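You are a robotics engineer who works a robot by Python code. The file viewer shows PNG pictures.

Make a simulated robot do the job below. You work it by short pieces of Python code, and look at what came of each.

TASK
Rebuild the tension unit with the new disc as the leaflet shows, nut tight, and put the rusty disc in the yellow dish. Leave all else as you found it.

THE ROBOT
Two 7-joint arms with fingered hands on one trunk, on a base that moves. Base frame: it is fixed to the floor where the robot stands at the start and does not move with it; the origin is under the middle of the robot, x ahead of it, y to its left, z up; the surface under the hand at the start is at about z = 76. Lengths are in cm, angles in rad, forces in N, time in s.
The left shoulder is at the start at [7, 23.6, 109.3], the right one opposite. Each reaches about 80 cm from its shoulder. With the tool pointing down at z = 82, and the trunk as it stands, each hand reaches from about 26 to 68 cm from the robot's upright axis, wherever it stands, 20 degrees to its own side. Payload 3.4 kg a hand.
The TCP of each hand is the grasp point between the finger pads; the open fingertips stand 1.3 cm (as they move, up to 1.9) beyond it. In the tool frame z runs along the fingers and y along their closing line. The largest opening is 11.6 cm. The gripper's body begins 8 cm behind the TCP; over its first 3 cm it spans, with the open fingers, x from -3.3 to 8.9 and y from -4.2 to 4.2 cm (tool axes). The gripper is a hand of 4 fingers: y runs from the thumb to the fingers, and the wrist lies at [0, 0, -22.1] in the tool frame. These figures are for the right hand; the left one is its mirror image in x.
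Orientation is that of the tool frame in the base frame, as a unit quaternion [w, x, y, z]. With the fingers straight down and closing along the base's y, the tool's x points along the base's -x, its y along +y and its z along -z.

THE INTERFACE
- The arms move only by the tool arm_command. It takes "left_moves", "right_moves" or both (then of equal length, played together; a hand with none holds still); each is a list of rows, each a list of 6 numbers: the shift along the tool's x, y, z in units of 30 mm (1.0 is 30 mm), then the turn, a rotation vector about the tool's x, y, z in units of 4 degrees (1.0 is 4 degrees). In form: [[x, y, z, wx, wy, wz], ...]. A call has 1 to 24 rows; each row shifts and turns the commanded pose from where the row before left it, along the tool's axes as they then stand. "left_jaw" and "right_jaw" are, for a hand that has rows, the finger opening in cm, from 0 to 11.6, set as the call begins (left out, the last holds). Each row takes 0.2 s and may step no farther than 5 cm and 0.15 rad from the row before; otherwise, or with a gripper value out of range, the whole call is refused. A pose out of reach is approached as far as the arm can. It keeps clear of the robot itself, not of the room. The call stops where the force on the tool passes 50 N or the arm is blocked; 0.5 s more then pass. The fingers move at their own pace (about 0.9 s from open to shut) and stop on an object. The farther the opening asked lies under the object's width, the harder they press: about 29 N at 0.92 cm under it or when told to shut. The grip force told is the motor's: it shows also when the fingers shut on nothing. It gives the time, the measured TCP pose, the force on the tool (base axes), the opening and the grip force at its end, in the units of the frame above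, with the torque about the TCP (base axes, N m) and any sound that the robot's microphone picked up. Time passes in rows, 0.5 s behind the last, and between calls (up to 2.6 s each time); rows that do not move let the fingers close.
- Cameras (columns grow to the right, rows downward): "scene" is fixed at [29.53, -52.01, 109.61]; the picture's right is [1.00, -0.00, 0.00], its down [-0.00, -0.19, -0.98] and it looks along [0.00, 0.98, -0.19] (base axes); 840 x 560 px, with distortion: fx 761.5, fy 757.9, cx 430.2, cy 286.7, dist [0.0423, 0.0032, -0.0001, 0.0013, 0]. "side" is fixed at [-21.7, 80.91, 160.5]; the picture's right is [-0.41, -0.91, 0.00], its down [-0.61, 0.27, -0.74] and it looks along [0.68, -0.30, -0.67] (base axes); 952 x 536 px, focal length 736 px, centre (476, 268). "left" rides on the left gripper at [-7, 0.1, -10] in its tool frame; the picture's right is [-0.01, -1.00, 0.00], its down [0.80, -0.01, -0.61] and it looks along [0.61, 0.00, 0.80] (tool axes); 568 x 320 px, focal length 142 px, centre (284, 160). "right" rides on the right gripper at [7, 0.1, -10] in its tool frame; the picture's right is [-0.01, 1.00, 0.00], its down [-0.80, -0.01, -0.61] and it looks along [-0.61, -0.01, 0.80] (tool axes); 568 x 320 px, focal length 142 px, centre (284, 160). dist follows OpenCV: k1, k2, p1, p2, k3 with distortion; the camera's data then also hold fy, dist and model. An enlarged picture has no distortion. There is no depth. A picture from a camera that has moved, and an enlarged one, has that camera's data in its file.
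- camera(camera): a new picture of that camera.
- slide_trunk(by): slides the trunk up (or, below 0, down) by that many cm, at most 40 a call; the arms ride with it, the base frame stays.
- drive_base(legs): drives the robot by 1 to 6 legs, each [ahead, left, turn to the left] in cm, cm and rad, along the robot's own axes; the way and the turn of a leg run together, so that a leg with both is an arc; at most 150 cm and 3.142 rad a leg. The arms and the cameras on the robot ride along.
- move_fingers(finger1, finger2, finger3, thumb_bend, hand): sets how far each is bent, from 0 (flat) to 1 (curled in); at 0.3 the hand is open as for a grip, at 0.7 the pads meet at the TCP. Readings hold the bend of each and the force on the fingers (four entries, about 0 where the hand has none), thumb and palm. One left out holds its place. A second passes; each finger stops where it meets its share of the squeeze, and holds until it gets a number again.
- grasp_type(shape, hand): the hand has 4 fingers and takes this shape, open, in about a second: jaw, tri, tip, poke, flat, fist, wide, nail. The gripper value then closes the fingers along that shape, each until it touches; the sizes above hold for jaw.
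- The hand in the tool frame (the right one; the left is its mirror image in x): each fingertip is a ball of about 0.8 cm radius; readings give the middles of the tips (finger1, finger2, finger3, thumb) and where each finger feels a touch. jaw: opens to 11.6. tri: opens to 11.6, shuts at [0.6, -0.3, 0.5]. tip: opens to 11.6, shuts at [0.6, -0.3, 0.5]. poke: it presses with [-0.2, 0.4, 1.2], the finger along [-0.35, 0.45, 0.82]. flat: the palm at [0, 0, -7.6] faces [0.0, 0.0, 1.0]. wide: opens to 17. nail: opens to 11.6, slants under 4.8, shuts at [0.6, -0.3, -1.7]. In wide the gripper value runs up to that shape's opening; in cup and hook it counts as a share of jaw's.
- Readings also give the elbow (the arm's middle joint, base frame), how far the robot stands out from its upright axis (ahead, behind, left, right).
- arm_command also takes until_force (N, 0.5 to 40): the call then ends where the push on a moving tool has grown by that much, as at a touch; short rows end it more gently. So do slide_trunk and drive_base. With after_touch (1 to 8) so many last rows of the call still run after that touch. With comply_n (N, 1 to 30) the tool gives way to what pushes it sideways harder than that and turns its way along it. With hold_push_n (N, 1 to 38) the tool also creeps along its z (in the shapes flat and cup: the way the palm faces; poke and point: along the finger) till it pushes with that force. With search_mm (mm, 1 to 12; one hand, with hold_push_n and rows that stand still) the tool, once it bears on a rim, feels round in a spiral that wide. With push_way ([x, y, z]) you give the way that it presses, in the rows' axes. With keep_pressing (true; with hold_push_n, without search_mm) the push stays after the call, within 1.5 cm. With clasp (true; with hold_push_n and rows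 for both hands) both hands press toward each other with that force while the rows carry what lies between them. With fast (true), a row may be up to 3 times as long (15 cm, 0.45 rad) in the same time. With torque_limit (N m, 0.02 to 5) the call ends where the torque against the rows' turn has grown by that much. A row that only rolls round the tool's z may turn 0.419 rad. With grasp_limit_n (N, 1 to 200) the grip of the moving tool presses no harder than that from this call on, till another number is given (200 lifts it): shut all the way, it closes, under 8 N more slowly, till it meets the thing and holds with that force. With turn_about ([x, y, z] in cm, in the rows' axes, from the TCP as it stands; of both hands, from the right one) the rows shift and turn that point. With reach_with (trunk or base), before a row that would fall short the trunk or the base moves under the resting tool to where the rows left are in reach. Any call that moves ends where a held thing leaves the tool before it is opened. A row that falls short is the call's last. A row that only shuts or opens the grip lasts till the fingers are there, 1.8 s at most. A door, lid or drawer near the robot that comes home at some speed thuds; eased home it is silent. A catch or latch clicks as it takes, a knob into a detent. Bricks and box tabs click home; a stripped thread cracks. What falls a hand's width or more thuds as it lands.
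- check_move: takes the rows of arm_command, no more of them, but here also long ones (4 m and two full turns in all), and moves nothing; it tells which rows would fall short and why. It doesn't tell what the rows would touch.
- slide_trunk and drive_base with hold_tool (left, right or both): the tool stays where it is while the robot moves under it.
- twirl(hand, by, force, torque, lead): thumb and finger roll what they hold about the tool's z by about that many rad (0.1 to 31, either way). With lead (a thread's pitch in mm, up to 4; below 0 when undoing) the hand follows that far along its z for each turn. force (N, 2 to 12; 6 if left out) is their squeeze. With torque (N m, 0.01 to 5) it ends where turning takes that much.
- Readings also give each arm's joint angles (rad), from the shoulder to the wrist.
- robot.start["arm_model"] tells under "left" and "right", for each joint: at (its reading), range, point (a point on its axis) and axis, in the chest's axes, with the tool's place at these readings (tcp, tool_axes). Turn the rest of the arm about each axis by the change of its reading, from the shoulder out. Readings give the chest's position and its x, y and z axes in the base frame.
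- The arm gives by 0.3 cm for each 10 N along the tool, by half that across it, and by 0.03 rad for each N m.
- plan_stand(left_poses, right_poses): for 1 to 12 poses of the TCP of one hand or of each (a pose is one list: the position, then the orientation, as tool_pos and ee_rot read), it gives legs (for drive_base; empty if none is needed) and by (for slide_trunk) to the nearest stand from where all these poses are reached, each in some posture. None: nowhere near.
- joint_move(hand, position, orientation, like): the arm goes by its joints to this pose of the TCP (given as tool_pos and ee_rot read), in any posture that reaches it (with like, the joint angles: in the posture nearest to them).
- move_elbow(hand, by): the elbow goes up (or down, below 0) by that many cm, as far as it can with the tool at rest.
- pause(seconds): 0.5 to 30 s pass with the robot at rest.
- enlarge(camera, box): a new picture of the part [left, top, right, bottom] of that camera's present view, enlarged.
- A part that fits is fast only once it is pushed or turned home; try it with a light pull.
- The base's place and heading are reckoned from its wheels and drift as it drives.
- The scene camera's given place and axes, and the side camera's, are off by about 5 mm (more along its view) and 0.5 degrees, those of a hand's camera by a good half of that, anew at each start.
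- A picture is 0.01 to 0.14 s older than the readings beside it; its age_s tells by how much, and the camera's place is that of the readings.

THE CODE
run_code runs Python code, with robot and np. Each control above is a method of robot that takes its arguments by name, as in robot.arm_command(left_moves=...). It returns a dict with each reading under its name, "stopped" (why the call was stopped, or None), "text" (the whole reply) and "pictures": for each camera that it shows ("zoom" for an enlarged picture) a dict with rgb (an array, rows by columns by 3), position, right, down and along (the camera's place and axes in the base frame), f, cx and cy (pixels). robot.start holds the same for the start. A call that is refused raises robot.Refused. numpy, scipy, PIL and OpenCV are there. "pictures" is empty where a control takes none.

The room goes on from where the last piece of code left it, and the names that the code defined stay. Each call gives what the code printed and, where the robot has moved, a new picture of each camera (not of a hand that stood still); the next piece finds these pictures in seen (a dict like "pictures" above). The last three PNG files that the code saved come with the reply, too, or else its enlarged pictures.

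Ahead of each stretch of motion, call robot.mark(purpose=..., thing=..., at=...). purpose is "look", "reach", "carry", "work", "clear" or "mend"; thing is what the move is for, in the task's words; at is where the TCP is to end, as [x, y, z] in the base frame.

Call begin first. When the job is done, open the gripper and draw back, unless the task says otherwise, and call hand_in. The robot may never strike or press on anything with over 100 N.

Request:
begin()

```text
The code runs in /workdir/runs/start0.
clock: 0.0
left_tool_pos: [31.8, 43.15, 98.91]
left_ee_rot: [-0.002, 0.0, 1.0, -0.001]
left_wrist_force: [-1.3, 0.7, 0.3]
left_wrist_torque: [0.01, 0.0, -0.03]
left_grip_width: 11.6
left_grip_force: 0.0
left_shape: jaw
left_bend: [0.3, 0.3, 0.3, 0.3]
left_finger forces: [0.0, 0.1, 0.0, 0.0, 0.1, 0.0]
left_fingertips: [[-1.87, 6.64, 0.56], [1.87, 6.62, 0.52], [1.87, -6.61, 0.53], [-1.91, -6.61, 0.49]]
left_joint angles: [-0.988, 1.388, 1.454, 2.114, 1.726, -2.012, 1.972]
left_elbow: [5.32, 51.06, 107.84]
right_tool_pos: [47.4, 0.23, 104.27]
right_ee_rot: [0.0, 0.0, 1.0, 0.0]
right_wrist_force: [0.3, -0.2, 0.4]
right_wrist_torque: [0.0, -0.06, -0.01]
right_grip_width: 11.58
right_grip_force: 0.0
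right_shape: jaw
right_bend: [0.3, 0.3, 0.3, 0.3]
right_finger forces: [0.1, 0.0, 0.0, 0.0, 0.0, 0.0]
right_fingertips: [[1.91, 6.61, 0.53], [-1.9, 6.62, 0.47], [-1.82, -6.63, 0.5], [1.94, -6.59, 0.55]]
right_joint angles: [1.682, 0.12, -1.157, 1.283, 1.559, -2.011, -0.387]
right_elbow: [34.03, -24.35, 113.73]
trunk travel left (down, up): [-60.0, 34.0]
robot x, y, heading: [0.34, -0.58, -0.003]
stands out: [52.1, 26.3, 57.2, 31.4]
chest position: [0.28, 0.21, 109.29]
chest axes: [[1.0, 0.0, -0.0022], [0.0, 1.0, -0.0016], [0.0022, 0.0016, 1.0]]
at 0 s; pictures: scene, right, left, side
```

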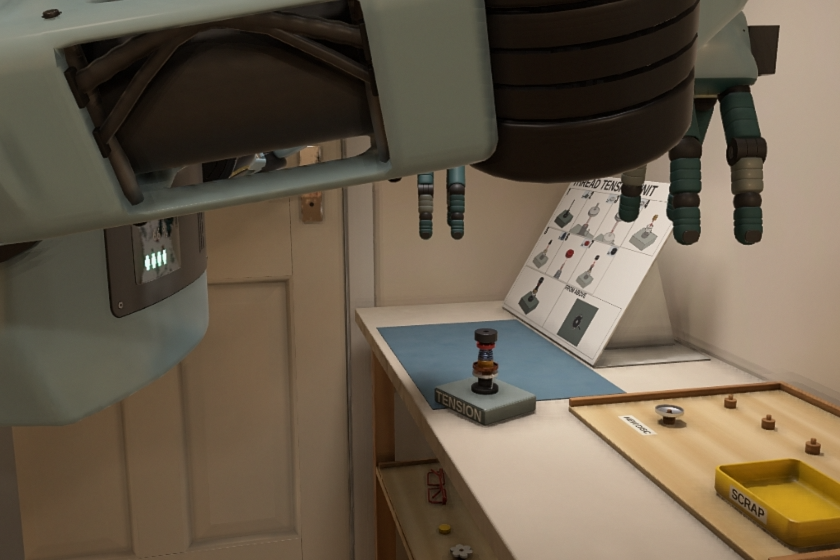

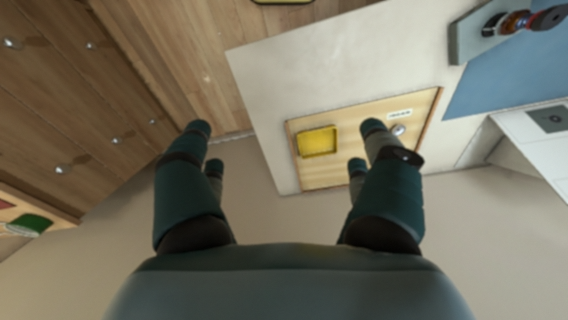

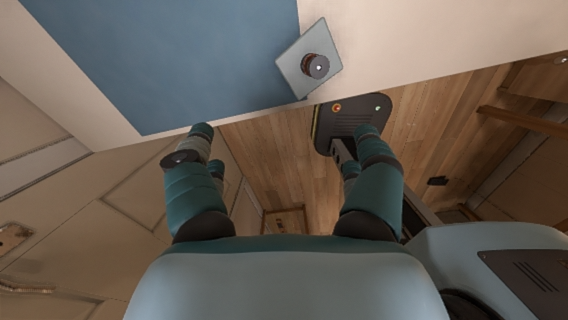

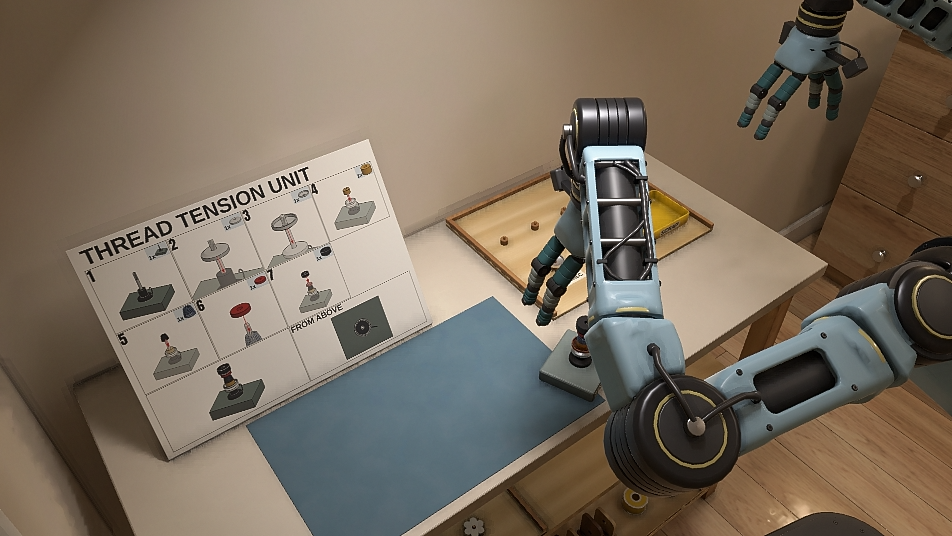

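```python
from PIL import Image
import json
print(robot.start.keys())
def save(p,name): Image.fromarray(p['rgb']).save(name)
def zoom(cam,box,name):
    r=robot.enlarge(camera=cam,box=box); p=r['pictures']['zoom']; save(p,name); return p
z1=zoom('side',[60,130,440,470],'z1.png')
z2=zoom('scene',[420,310,560,435],'z2.png')
z3=zoom('scene',[560,370,840,560],'z3.png')
print({k:(v if k!='rgb' else v.shape) for k,v in z1.items()})
```

```text
dict_keys(['stopped', 'text', 'clock', 'left_tool_pos', 'left_ee_rot', 'left_wrist_force', 'left_wrist_torque', 'left_grip_width', 'left_grip_force', 'left_shape', 'left_bend', 'left_finger forces', 'left_fingertips', 'left_joint angles', 'left_elbow', 'right_tool_pos', 'right_ee_rot', 'right_wrist_force', 'right_wrist_torque', 'right_grip_width', 'right_grip_force', 'right_shape', 'right_bend', 'right_finger forces', 'right_fingertips', 'right_joint angles', 'right_elbow', 'trunk travel left (down, up)', 'robot x, y, heading', 'stands out', 'chest position', 'chest axes', 'pictures', 'arm_model'])
{'position': array([-21.7 ,  80.91, 160.5 ]), 'right': array([-0.4054, -0.9141,  0.    ]), 'down': array([-0.6113,  0.2711, -0.7435]), 'along': array([ 0.6797, -0.3014, -0.6687]), 'f': 1160.8, 'cx': 750.4, 'cy': 217.6, 'age_s': 0.042, 'rgb': (536, 952, 3)}
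at 0 s; pictures: z1.png, z2.png, z3.png
```

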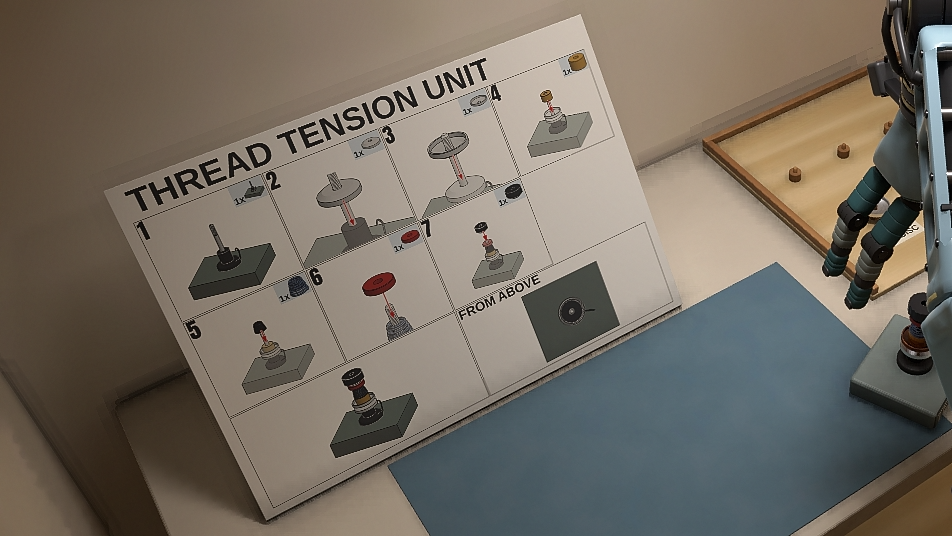

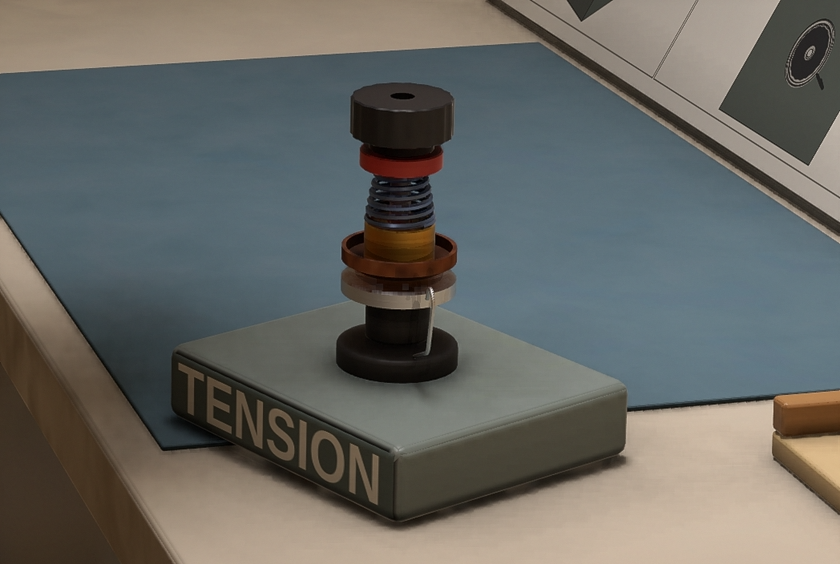

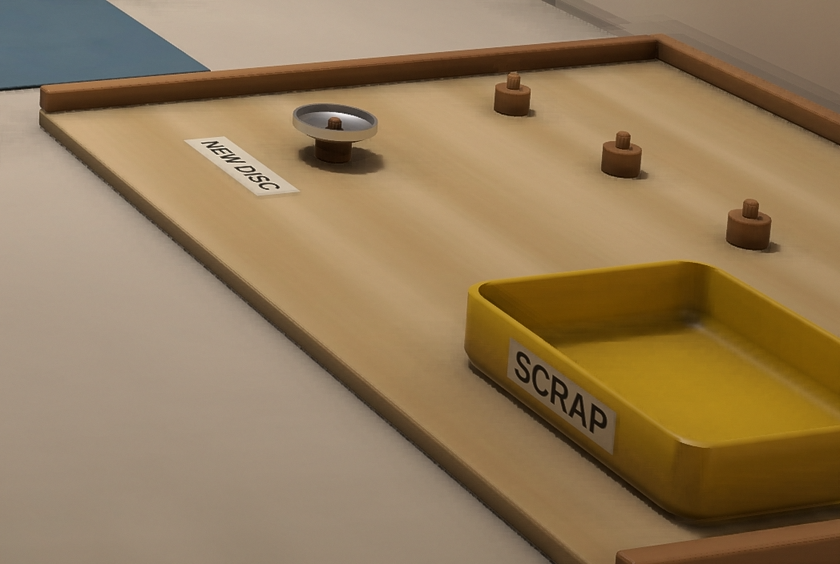

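```python
z=zoom('side',[150,215,310,305],'z1.png')
z=zoom('side',[275,150,400,240],'z2.png')
z=zoom('side',[130,285,290,385],'z3.png')
```

```text
at 0 s; pictures: z1.png, z2.png, z3.png
```

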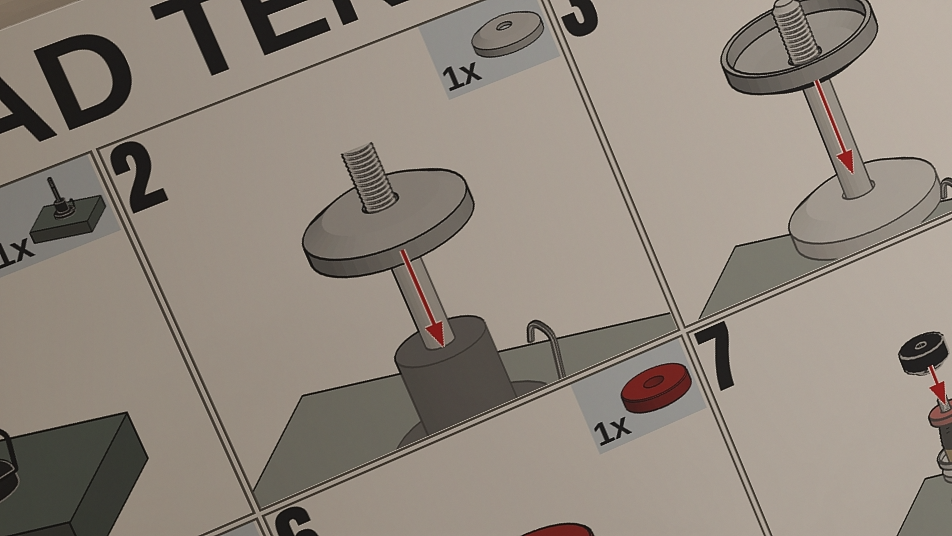

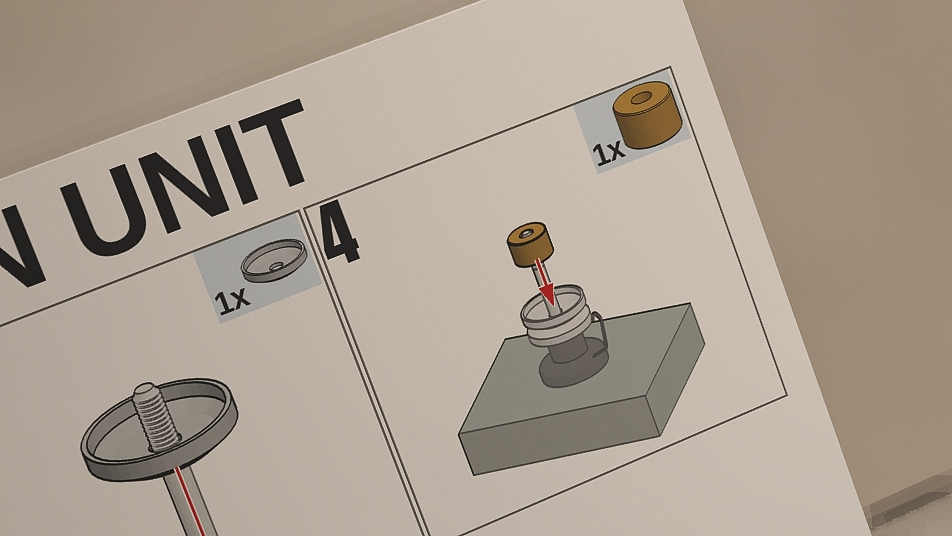

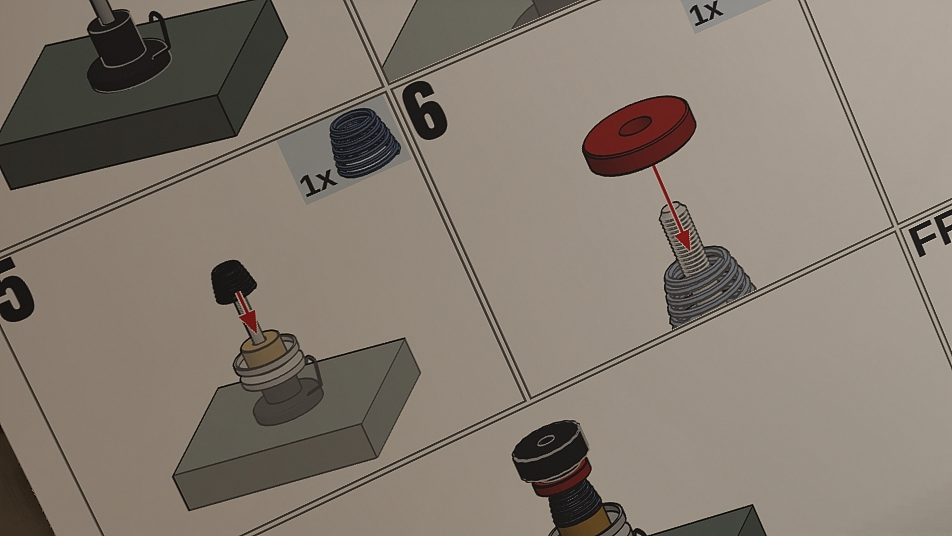

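```python
z=zoom('side',[255,235,415,345],'z1.png')
z=zoom('side',[165,345,305,435],'z2.png')
z=zoom('scene',[455,320,520,400],'z3.png')
```

```text
at 0 s; pictures: z1.png, z2.png, z3.png
```

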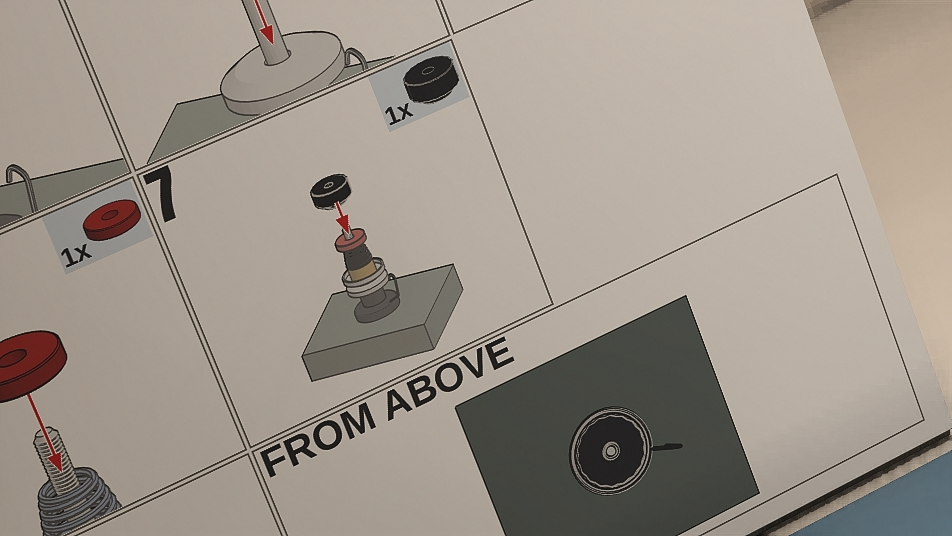

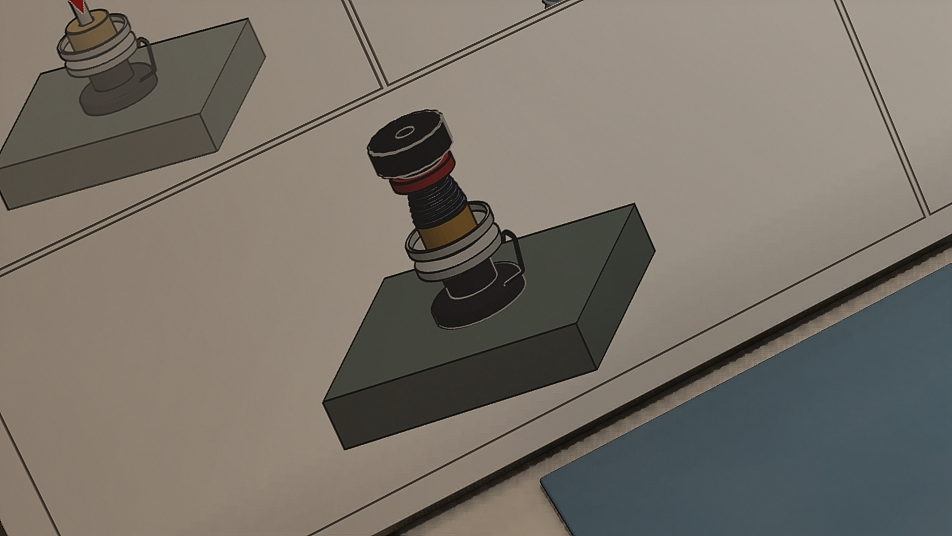

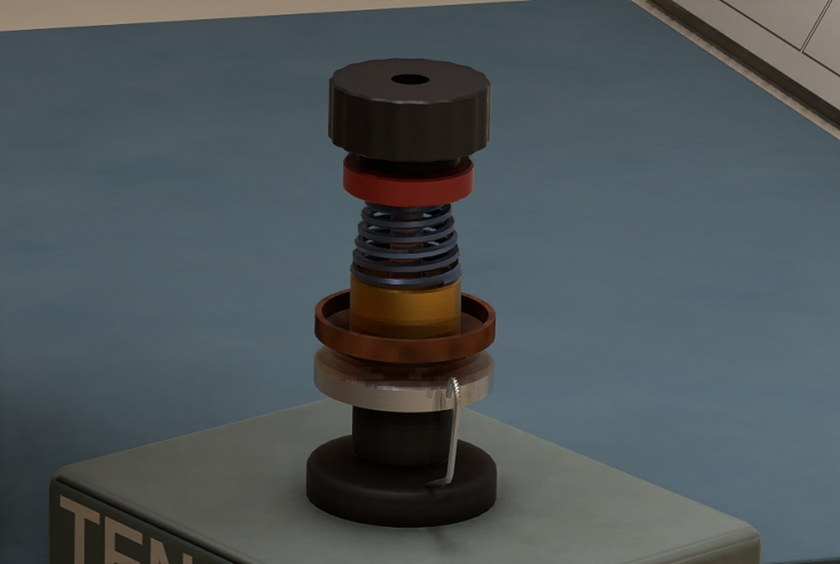

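```python
zs_tray=zoom('side',[430,150,730,330],'z1.png')
zl_unit=zoom('left',[260,10,360,110],'z2.png')
zr_tray=zoom('right',[275,75,455,200],'z3.png')
for z in (zs_tray,zl_unit,zr_tray): print({k:(v if k!='rgb' else v.shape) for k,v in z.items()})
for c,z in robot.start['pictures'].items(): print(c,{k:(v if k!='rgb' else v.shape) for k,v in z.items()})
print(robot.start['arm_model'])
```

```text
{'position': array([-21.7 ,  80.91, 160.5 ]), 'right': array([-0.4054, -0.9141,  0.    ]), 'down': array([-0.6113,  0.2711, -0.7435]), 'along': array([ 0.6797, -0.3014, -0.6687]), 'f': 2192.6, 'cx': 166.3, 'cy': 351.4, 'age_s': 0.042, 'rgb': (536, 952, 3)}
{'position': array([ 38.82,  43.36, 108.85]), 'right': array([ 7.7e-03, -1.0e+00,  4.0e-04]), 'down': array([-0.7942, -0.006 ,  0.6076]), 'along': array([-0.6076, -0.0049, -0.7943]), 'f': 453.2, 'cx': 200.8, 'cy': 480.0, 'age_s': 0.029, 'rgb': (320, 568, 3)}
{'position': array([ 40.48,   0.33, 114.17]), 'right': array([ 0.0069,  1.    , -0.0031]), 'down': array([ 0.7957, -0.0036,  0.6057]), 'along': array([ 0.6057, -0.0066, -0.7957]), 'f': 362.5, 'cx': 76.6, 'cy': 217.6, 'age_s': 0.04, 'rgb': (320, 568, 3)}
scene {'position': array([ 29.53, -52.01, 109.61]), 'right': array([ 1.    , -0.0048,  0.    ]), 'down': array([-9.000e-04, -1.906e-01, -9.817e-01]), 'along': array([ 0.0047,  0.9817, -0.1906]), 'f': 761.5, 'cx': 430.2, 'cy': 286.7, 'fy': 757.9, 'dist': array([ 0.0423,  0.0032, -0.0001,  0.0013,  0.    ]), 'model': 'radial', 'age_s': 0.038, 'rgb': (560, 840, 3)}
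right {'position': array([ 40.48,   0.33, 114.17]), 'right': array([ 0.0069,  1.    , -0.0031]), 'down': array([ 0.7957, -0.0036,  0.6057]), 'along': array([ 0.6057, -0.0066, -0.7957]), 'f': 141.6, 'cx': 284.0, 'cy': 160.0, 'age_s': 0.04, 'rgb': (320, 568, 3)}
left {'position': array([ 38.82,  43.36, 108.85]), 'right': array([ 7.7e-03, -1.0e+00,  4.0e-04]), 'down': array([-0.7942, -0.006 ,  0.6076]), 'along': array([-0.6076, -0.0049, -0.7943]), 'f': 141.6, 'cx': 284.0, 'cy': 160.0, 'age_s': 0.029, 'rgb': (320, 568, 3)}
side {'position': array([-21.7 ,  80.91, 160.5 ]), 'right': array([-0.4054, -0.9141,  0.    ]), 'down': array([-0.6113,  0.2711, -0.7435]), 'along': array([ 0.6797, -0.3014, -0.6687]), 'f': 736.3, 'cx': 476.0, 'cy': 268.0, 'age_s': 0.042, 'rgb': (536, 952, 3)}
{'left': {'at': [-0.98803, 1.38789, 1.45368, 2.11342, 1.72683, -2.01271, 1.9717], 'range': [[-1.15192, 2.96706], [-0.40143, 2.56563], [-2.56563, 2.56563], [0.03491, 2.51327], [-2.86234, 2.86234], [-2.00713, 2.00713], [-3.00197, 3.00197]], 'point': [[6.76, 16.74, 0.05], [6.76, 23.43, 0.06], [5.51, 31.5, -0.75], [5.13, 50.84, -1.37], [14.12, 50.09, 3.21], [31.27, 42.79, 12.08], [31.29, 42.8, 6.58]], 'axis': [[0.0, -1.0, -0.0016], [0.5522, 0.0014, -0.8337], [0.1516, -0.9835, 0.0988], [0.4526, -0.0198, -0.8915], [-0.8308, 0.3537, -0.4297], [-0.3903, -0.9207, -0.0034], [-0.0033, -0.0023, 1.0]], 'slides': [False, False, False, False, False, False, False], 'tcp': [31.34, 42.84, -10.06], 'tool_axes': [[-1.0, 0.0, -0.0033], [0.0, 1.0, 0.0023], [0.0033, 0.0023, -1.0]]}, 'right': {'at': [1.68337, 0.1199, -1.15646, 1.28352, 1.55806, -2.01132, -0.38746], 'range': [[-1.15192, 2.96706], [-0.40143, 2.56563], [-2.56563, 2.56563], [0.03491, 2.51327], [-2.86234, 2.86234], [-2.00713, 2.00713], [-3.00197, 3.00197]], 'point':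 [[6.76, -17.1, 0.0], [6.76, -23.79, -0.01], [14.85, -24.77, 0.92], [33.91, -24.46, 4.28], [39.87, -17.4, 8.42], [46.88, -0.13, 17.28], [46.9, -0.12, 11.78]], 'axis': [[0.0, -1.0, -0.0016], [0.1145, 0.0016, -0.9934], [0.9863, -0.1198, 0.1135], [-0.1527, -0.4012, 0.9032], [0.3396, 0.8369, 0.4292], [0.9261, -0.3773, 0.003], [0.004, 0.0017, -1.0]], 'slides': [False, False, False, False, False, False, False], 'tcp': [46.97, -0.09, -4.86], 'tool_axes': [[-1.0, -0.0005, -0.004], [-0.0005, 1.0, 0.0017], [0.004, 0.0017, -1.0]]}}
at 0 s; pictures: z1.png, z2.png, z3.png
```

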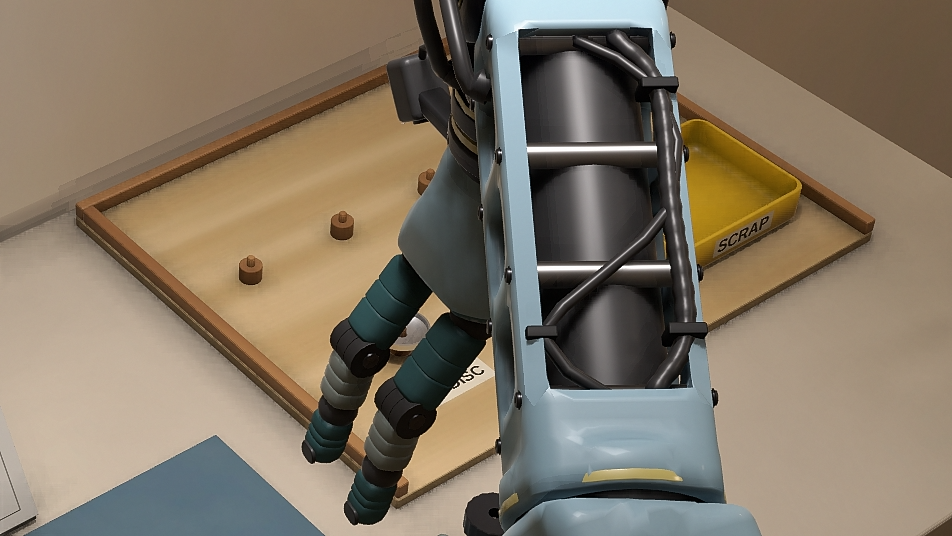

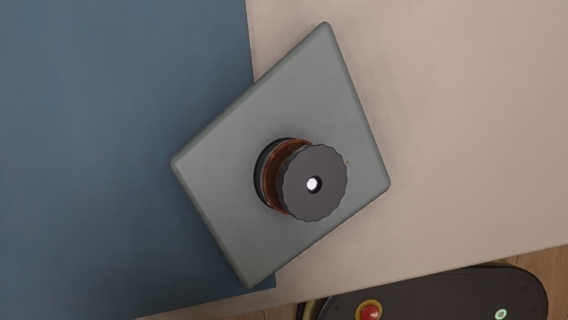

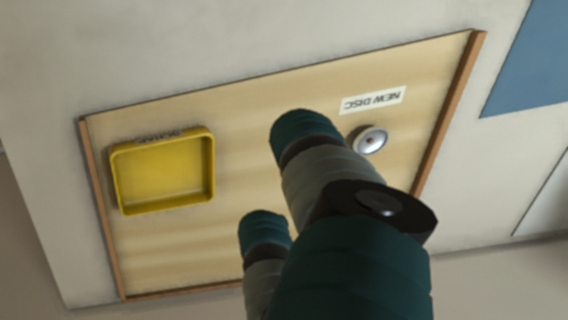

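```python
def ray(p,u,v):
    d=p['along']+p['right']*(u-p['cx'])/p['f']+p['down']*(v-p['cy'])/p.get('fy',p['f'])
    return np.array(p['position'],float), d/np.linalg.norm(d)
def proj(p,X):
    d=np.array(X,float)-p['position']; z=d@p['along']
    return np.array([p['cx']+p['f']*(d@p['right'])/z, p['cy']+p.get('fy',p['f'])*(d@p['down'])/z])
def tri(obs):
    A=np.zeros((3,3));b=np.zeros(3)
    for p,u,v in obs:
        o,d=ray(p,u,v);M=np.eye(3)-np.outer(d,d);A+=M;b+=M@o
    X=np.linalg.solve(A,b)
    res=[float(np.linalg.norm(np.cross(X-ray(p,u,v)[0],ray(p,u,v)[1]))) for p,u,v in obs]
    return X,np.round(res,2)
def onz(p,u,v,z):
    o,d=ray(p,u,v); return o+d*(z-o[2])/d[2]
np.set_printoptions(precision=3,suppress=True,linewidth=160)
zc_unit=zoom('scene',[455,320,520,400],'z0.png')
zc_base=zoom('scene',[420,310,560,435],'z0.png')
zc_tray=zoom('scene',[560,370,840,560],'z0.png')
zr_unit=zoom('right',[440,0,568,72],'z1.png')
zs_unit=zoom('side',[520,305,640,405],'z2.png')
zc_pegs=zoom('scene',[640,380,840,470],'z3.png')
for z in (zc_unit,zc_base,zc_tray,zr_unit,zs_unit,zc_pegs): print({k:(v if k!='rgb' else v.shape) for k,v in z.items()})
```

```text
{'position': array([ 29.53, -52.01, 109.61]), 'right': array([ 1.   , -0.005,  0.   ]), 'down': array([-0.001, -0.191, -0.982]), 'along': array([ 0.005,  0.982, -0.191]), 'f': 5348.9, 'cx': 18.1, 'cy': -234.8, 'age_s': 0.038, 'rgb': (564, 840, 3)}
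{'position': array([ 29.53, -52.01, 109.61]), 'right': array([ 1.   , -0.005,  0.   ]), 'down': array([-0.001, -0.191, -0.982]), 'along': array([ 0.005,  0.982, -0.191]), 'f': 3425.1, 'cx': 151.5, 'cy': -105.1, 'age_s': 0.038, 'rgb': (564, 840, 3)}
{'position': array([ 29.53, -52.01, 109.61]), 'right': array([ 1.   , -0.005,  0.   ]), 'down': array([-0.001, -0.191, -0.982]), 'along': array([ 0.005,  0.982, -0.191]), 'f': 2259.8, 'cx': -370.4, 'cy': -245.0, 'age_s': 0.038, 'rgb': (564, 840, 3)}
{'position': array([ 40.48,   0.33, 114.17]), 'right': array([ 0.007,  1.   , -0.003]), 'down': array([ 0.796, -0.004,  0.606]), 'along': array([ 0.606, -0.007, -0.796]), 'f': 628.4, 'cx': -692.2, 'cy': 710.0, 'age_s': 0.04, 'rgb': (320, 568, 3)}
{'position': array([-21.7 ,  80.91, 160.5 ]), 'right': array([-0.405, -0.914,  0.   ]), 'down': array([-0.611,  0.271, -0.744]), 'along': array([ 0.68 , -0.301, -0.669]), 'f': 3946.7, 'cx': -81.4, 'cy': -198.3, 'age_s': 0.042, 'rgb': (536, 952, 3)}
{'position': array([ 29.53, -52.01, 109.61]), 'right': array([ 1.   , -0.005,  0.   ]), 'down': array([-0.001, -0.191, -0.982]), 'along': array([ 0.005,  0.982, -0.191]), 'f': 3272.4, 'cx': -895.3, 'cy': -309.9, 'age_s': 0.038, 'rgb': (564, 840, 3)}
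at 0 s; pictures: z1.png, z2.png, z3.png
```

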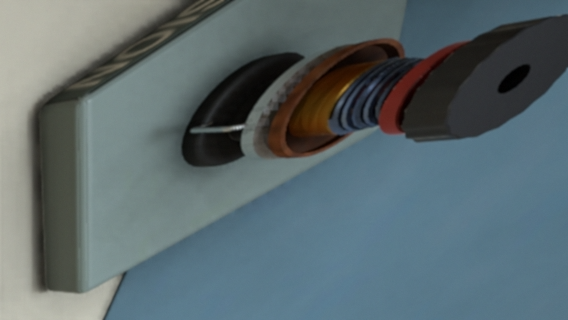

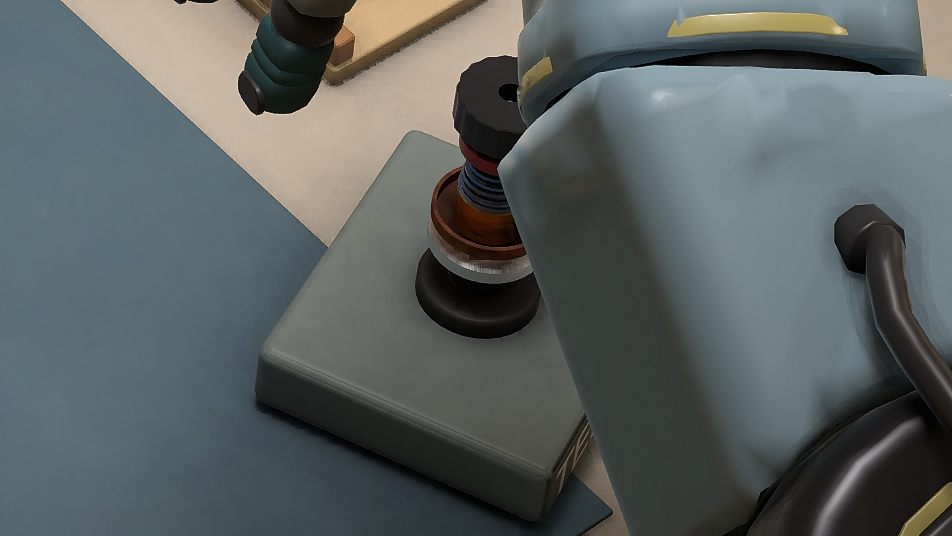

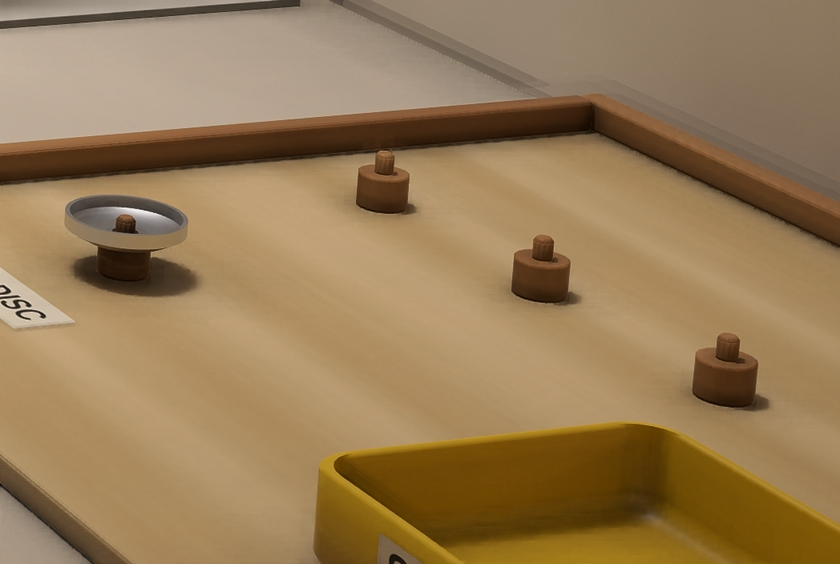

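```python
print('nut top',tri([(zc_unit,410,79),(zl_unit,314,183),(zr_unit,514,78),(zs_unit,509,92)]))
print('nut top hand cams',tri([(zl_unit,314,183),(zr_unit,514,78)]))
print('nut top sc+l',tri([(zc_unit,410,79),(zl_unit,314,183)]))
print('nut top sc+side',tri([(zc_unit,410,79),(zs_unit,509,92)]))
# base corners top
print('near corner',tri([(zc_base,398,449),(zl_unit,390,184),(zr_unit,84,97)]))
print('right corner',tri([(zc_base,624,383),(zl_unit,326,22),(zr_unit,86,288),(zs_unit,413,132)]))
print('left corner',tri([(zc_base,175,349),(zl_unit,248,287),(zs_unit,545,476)]))
print('far corner',tri([(zl_unit,171,163),(zs_unit,263,350)]))
print('newdisc peg',tri([(zc_pegs,125,217),(zr_tray,370,140)]))
print('peg1',tri([(zc_pegs,385,152),(zs_tray,251,257)]))
print('peg2',tri([(zc_pegs,543,237),(zs_tray,343,213)]))
print('peg3',tri([(zc_pegs,728,336),(zs_tray,431,171)]))
print('tray corner back',tri([(zc_pegs,592,97),(zs_tray,79,206)]))
print('tray corner front',tri([(zc_tray,41,110),(zs_tray,396,498),(zr_tray,487,31)]))
print('mat corner',tri([(zc_base,162,449),(zs_unit,612,513),(zl_unit,275,287)]))
```

```text
nut top (array([36.973, 38.35 , 86.404]), array([0.2 , 0.37, 0.2 , 0.24]))
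nut top hand cams (array([37.026, 38.552, 86.025]), array([0.16, 0.16]))
nut top sc+l (array([37.014, 38.656, 86.4  ]), array([0.2, 0.2]))
nut top sc+side (array([36.846, 38.202, 86.586]), array([0.09, 0.09]))
near corner (array([36.413, 32.483, 78.291]), array([0.25, 0.24, 0.3 ]))
right corner (array([42.928, 37.11 , 78.595]), array([0.15, 0.36, 0.28, 0.23]))
left corner (array([30.835, 40.065, 78.712]), array([0.2 , 0.38, 0.27]))
far corner (array([37.438, 44.803, 79.024]), array([0.18, 0.18]))
newdisc peg (array([57.038, 30.523, 79.305]), array([0.01, 0.01]))
peg1 (array([66.348, 36.441, 79.141]), array([0.11, 0.11]))
peg2 (array([67.862, 29.642, 79.133]), array([0.11, 0.11]))
peg3 (array([69.375, 22.829, 79.133]), array([0.09, 0.09]))
tray corner back (array([75.525, 43.514, 78.494]), array([0.17, 0.17]))
tray corner front (array([47.12 , 37.234, 77.497]), array([0.25, 0.11, 0.23]))
mat corner (array([30.392, 38.001, 76.55 ]), array([0.14, 0.27, 0.32]))
at 0 s; pictures: none, as the robot has not moved
```

```python
import cv2
P0=robot.start['pictures']
def undist(p,u,v):
    if 'dist' not in p: return u,v
    K=np.array([[p['f'],0,p['cx']],[0,p['fy'],p['cy']],[0,0,1]])
    q=cv2.undistortPoints(np.array([[[u,v]]],float),K,np.array(p['dist']),P=K)[0,0]; return q[0],q[1]
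print('table corner R side',onz(P0['side'],827,262,76.3),'right cam',onz(P0['right'],226,51,76.0))
print('table edge',onz(P0['left'],95,152,76),onz(P0['left'],566,52,76),onz(P0['side'],420,530,76.3))
print('table left corner',onz(P0['scene'],*undist(P0['scene'],357,310),76.3))
for z in (78.5,79,79.5):
  print('dish',z,[onz(zr_tray,u,v,z) for u,v in [(108,148),(213,126),(213,200),(121,216)]])
print('dish corners',tri([(zc_tray,470,290),(zr_tray,211,129)]),tri([(zc_tray,695,262),(zr_tray,212,198)]),tri([(zc_tray,693,446),(zr_tray,110,151),(zs_tray,801,185)]))
for pg in ([66.3,36.4,79.1],[67.9,29.6,79.1],[69.4,22.8,79.1],[70.9,16,79.1]): print(proj(zr_tray,pg),proj(P0['side'],pg))
for z in (10,20,30): print('base front',z,[onz(P0['left'],u,v,z) for u,v in [(316,108),(380,92),(392,100),(314,148)]])
q=[0,0,1,0]
print(robot.plan_stand(left_poses=[[37,38.4,82]+q,[37,38.4,90]+q,[66.3,36.4,79]+q,[69.4,22.8,79]+q,[70.9,16,79]+q,[70.9,16,88]+q])['text'])
z=zoom('left',[290,70,450,200],'z1.png')
z=zoom('side',[420,300,952,536],'z2.png')
z=zoom('scene',[340,400,600,560],'z3.png')
```

```text
table corner R side [ 40.744 -13.039  76.3  ] right cam [ 40.188 -12.188  76.   ]
table edge [16.118 96.06  76.   ] [39.172 -8.697 76.   ] [22.78  68.693 76.3  ]
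table left corner [15.732 95.292 76.3  ]
dish 78.5 [array([58.213,  3.486, 78.5  ]), array([55.772, 14.246, 78.5  ]), array([65.072, 16.296, 78.5  ]), array([67.41 ,  5.506, 78.5  ])]
dish 79 [array([57.964,  3.442, 79.   ]), array([55.557, 14.051, 79.   ]), array([64.727, 16.073, 79.   ]), array([67.032,  5.433, 79.   ])]
dish 79.5 [array([57.716,  3.397, 79.5  ]), array([55.343, 13.856, 79.5  ]), array([64.383, 15.849, 79.5  ]), array([66.655,  5.361, 79.5  ])]
dish corners (array([55.711, 13.547, 79.899]), array([0.21, 0.21])) (array([63.782, 15.445, 80.013]), array([0.02, 0.02])) (array([58.173,  3.681, 79.899]), array([0.08, 0.29, 0.22]))
[380.929 210.679] [504.904 237.2  ]
[318.439 221.451] [535.55  222.055]
[258.982 231.122] [565.029 207.926]
[201.978 240.395] [593.186 194.429]
base front 10 [array([ 8.29, 21.14, 10.  ]), array([ 18.702, -18.544,  10.   ]), array([ 13.888, -28.566,  10.   ]), array([-24.141,  18.083,  10.   ])]
base front 20 [array([11.379, 23.388, 20.   ]), array([ 20.737, -12.282,  20.   ]), array([ 16.41, -21.29,  20.  ]), array([-17.772,  20.64 ,  20.   ])]
base front 30 [array([14.467, 25.635, 30.   ]), array([22.772, -6.019, 30.   ]), array([ 18.932, -14.014,  30.   ]), array([-11.403,  23.197,  30.   ])]
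legs: [[7.5, 0.0, 0.0], [0.0, 0.0, -0.524]]
by: 0.0
at 0 s; pictures: scene, side, z1.png, z2.png, z3.png
```

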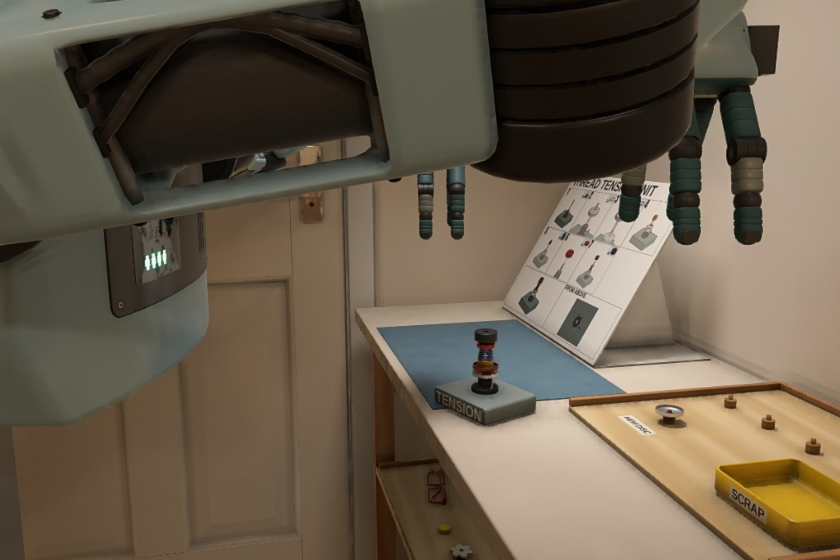

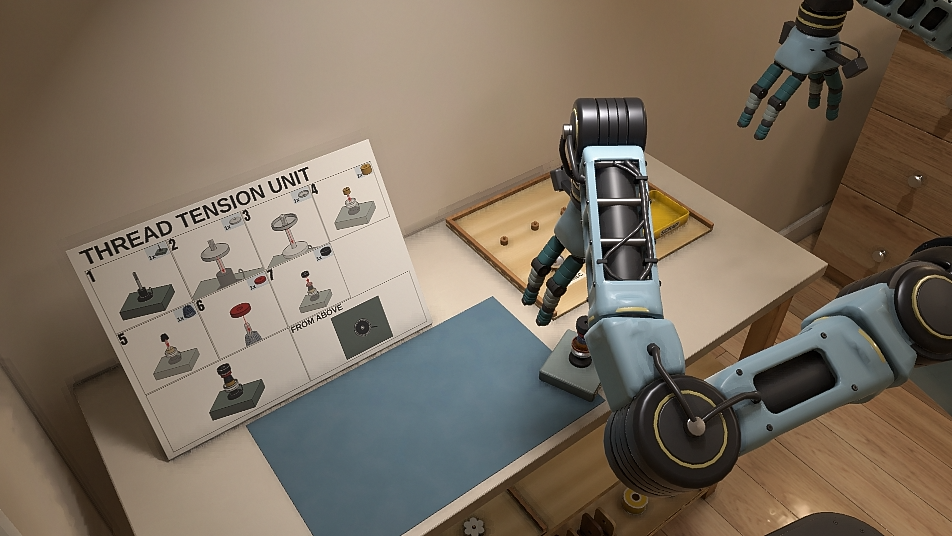

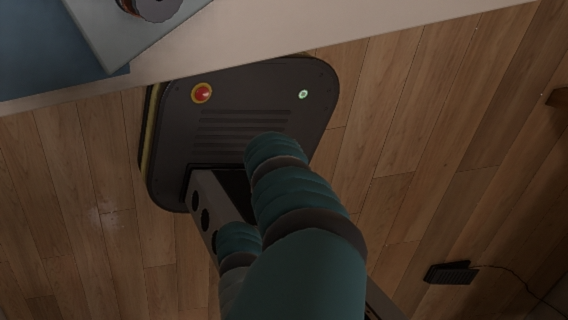

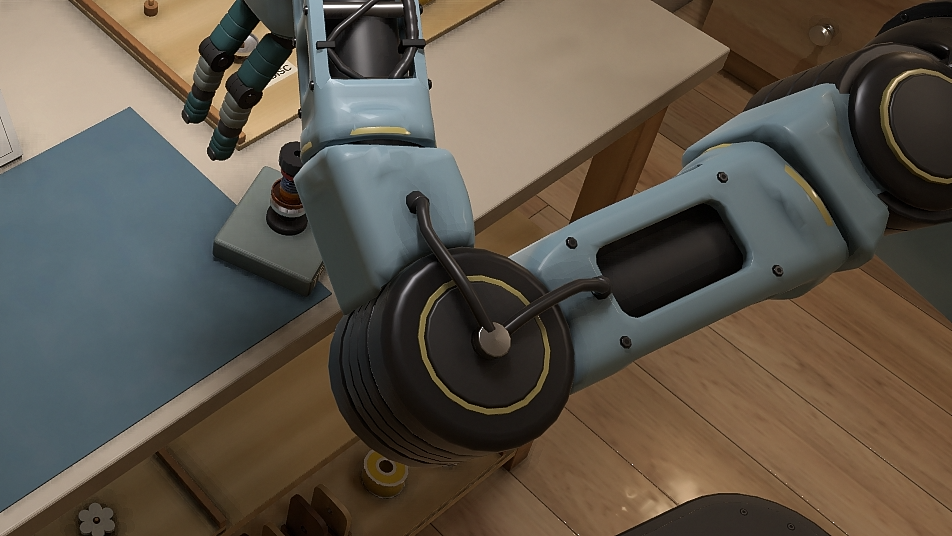

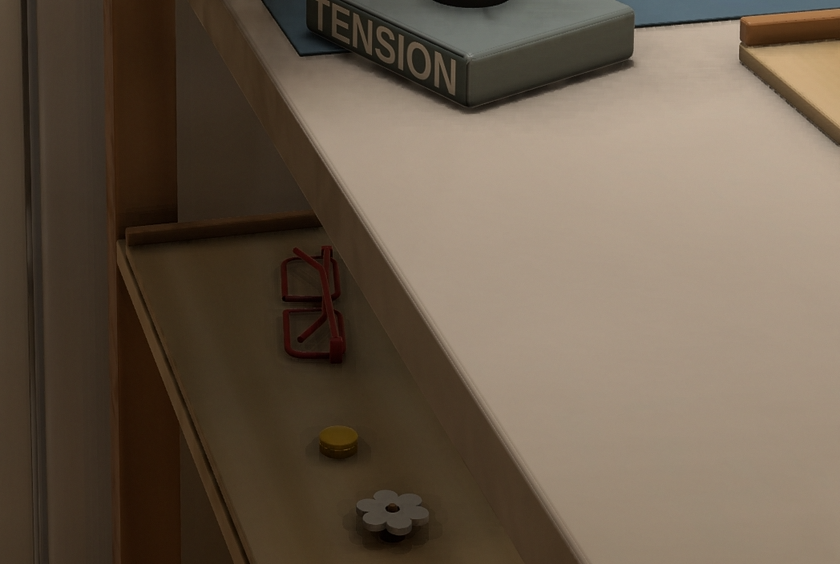

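```python
from scipy.spatial.transform import Rotation as Rot
def q2R(q): return Rot.from_quat([q[1],q[2],q[3],q[0]]).as_matrix()
def R2q(R):
    x,y,z,w=Rot.from_matrix(R).as_quat(); return [w,x,y,z]
def Rz(a): return Rot.from_rotvec([0,0,a]).as_matrix()
def Rdown(phi):
    # tool down, tool y (thumb->finger) at azimuth phi (deg)
    a=np.radians(phi); y=np.array([np.cos(a),np.sin(a),0]); z=np.array([0,0,-1.]); return np.c_[np.cross(y,z),y,z]
def rows_between(p0,R0,poses):
    rows=[];p=np.array(p0,float);R=R0
    for p1,R1 in poses:
        d=R.T@(np.array(p1)-p)/3.0; w=Rot.from_matrix(R.T@R1).as_rotvec()/np.radians(4)
        rows.append([float(v) for v in np.r_[d,w]]); p=np.array(p1,float);R=R1
    return rows
S=robot.start
p0=np.array(S['left_tool_pos']);R0=q2R(S['left_ee_rot'])
tg=[[37,38.4,92],[37,38.4,81.5],[37,38.4,90],[66.3,36.4,86],[66.3,36.4,78.5],[67.9,29.6,78.5],[69.4,22.8,78.5],[69.4,22.8,86],[57,30.5,79],[61,9.6,86],[61,9.6,79],[37,38.4,90]]
for (ah,th) in [(5,-0.14),(3,-0.25),(4,-0.25),(5,-0.25)]:
  for phi in (0,30):
    c=np.array([0.34,-0.58,0]); t=np.array([ah*np.cos(th/2),ah*np.sin(th/2),0])
    poses=[(Rz(-th)@(np.array(g)-c-t)+c,Rz(-th)@Rdown(phi)) for g in tg]
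    try:
        r=robot.check_move(left_moves=rows_between(p0,R0,poses)); print(ah,th,phi,r['text'][:600])
    except robot.Refused as e: print(ah,th,phi,'ref',e)
```

```text
5 -0.14 0 left hand would fall short: row 6, 7, 8, 10, 11 (row 6: joint 1, 2 at its end (1 is at the shoulder); short by 7.0 cm and 0.0 rad; another posture of the arm reaches the last pose; with reach_with the robot looks for a place from which the rows are in reach)
left fingertips at the last pose, as now bent (base frame): [[32.9, 41.8, 89.7], [32.4, 45.5, 89.7], [19.3, 43.7, 89.6], [19.9, 39.9, 89.6]]
5 -0.14 30 left hand would fall short: row 6, 7, 8, 10, 11 (row 6: joint 1, 2 at its end (1 is at the shoulder); short by 7.0 cm and 0.0 rad; another posture of the arm reaches the last pose; with reach_with the robot looks for a place from which the rows are in reach)
left fingertips at the last pose, as now bent (base frame): [[32.5, 45.3, 89.7], [30.2, 48.3, 89.7], [19.8, 40.1, 89.6], [22.1, 37.2, 89.6]]
3 -0.25 0 left hand would fall short: row 7, 8, 11 (row 7: joint 1, 2 at its end (1 is at the shoulder); short by 7.0 cm and 0.0 rad; another posture of the arm reaches the last pose; with reach_with the robot looks for a place from which the rows are in reach)
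left fingertips at the last pose, as now bent (base frame): [[30.0, 45.6, 89.6], [29.1, 49.3, 89.7], [16.3, 46.0, 89.6], [17.2, 42.3, 89.6]]
3 -0.25 30 left hand would fall short: row 7, 8, 11 (row 7: joint 1, 2 at its end (1 is at the shoulder); short by 7.0 cm and 0.0 rad; another posture of the arm reaches the last pose; with reach_with the robot looks for a place from which the rows are in reach)
left fingertips at the last pose, as now bent (base frame): [[29.2, 49.1, 89.7], [26.6, 51.8, 89.6], [17.1, 42.6, 89.6], [19.8, 39.8, 89.6]]
4 -0.25 0 left hand would fall short: row 7 (row 7: joint 1, 2 at its end (1 is at the shoulder); short by 3.4 cm and 0.0 rad; another posture of the arm reaches the last pose; with reach_with the robot looks for a place from which the rows are in reach)
left fingertips at the last pose, as now bent (base frame): [[29.0, 45.5, 89.6], [28.1, 49.2, 89.7], [15.3, 45.9, 89.6], [16.2, 42.2, 89.6]]
4 -0.25 30 left hand would fall short: row 7 (row 7: joint 1, 2 at its end (1 is at the shoulder); short by 3.6 cm and 0.0 rad; another posture of the arm reaches the last pose; with reach_with the robot looks for a place from which the rows are in reach)
left fingertips at the last pose, as now bent (base frame): [[28.2, 48.9, 89.7], [25.6, 51.7, 89.6], [16.1, 42.4, 89.6], [18.8, 39.7, 89.6]]
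5 -0.25 0 left hand would fall short: row 7 (row 7: joint 1, 2 at its end (1 is at the shoulder); short by 0.8 cm and 0.0 rad; another posture of the arm reaches the last pose; with reach_with the robot looks for a place from which the rows are in reach)
left fingertips at the last pose, as now bent (base frame): [[28.0, 45.4, 89.6], [27.1, 49.0, 89.6], [14.3, 45.8, 89.6], [15.2, 42.1, 89.6]]
5 -0.25 30 left hand would fall short: row 7 (row 7: joint 1, 2 at its end (1 is at the shoulder); short by 0.6 cm and 0.0 rad; another posture of the arm reaches the last pose; with reach_with the robot looks for a place from which the rows are in reach)
left fingertips at the last pose, as now bent (base frame): [[27.2, 48.8, 89.6], [24.6, 51.5, 89.6], [15.1, 42.3, 89.6], [17.8, 39.6, 89.6]]
at 0 s; pictures: scene, side
```

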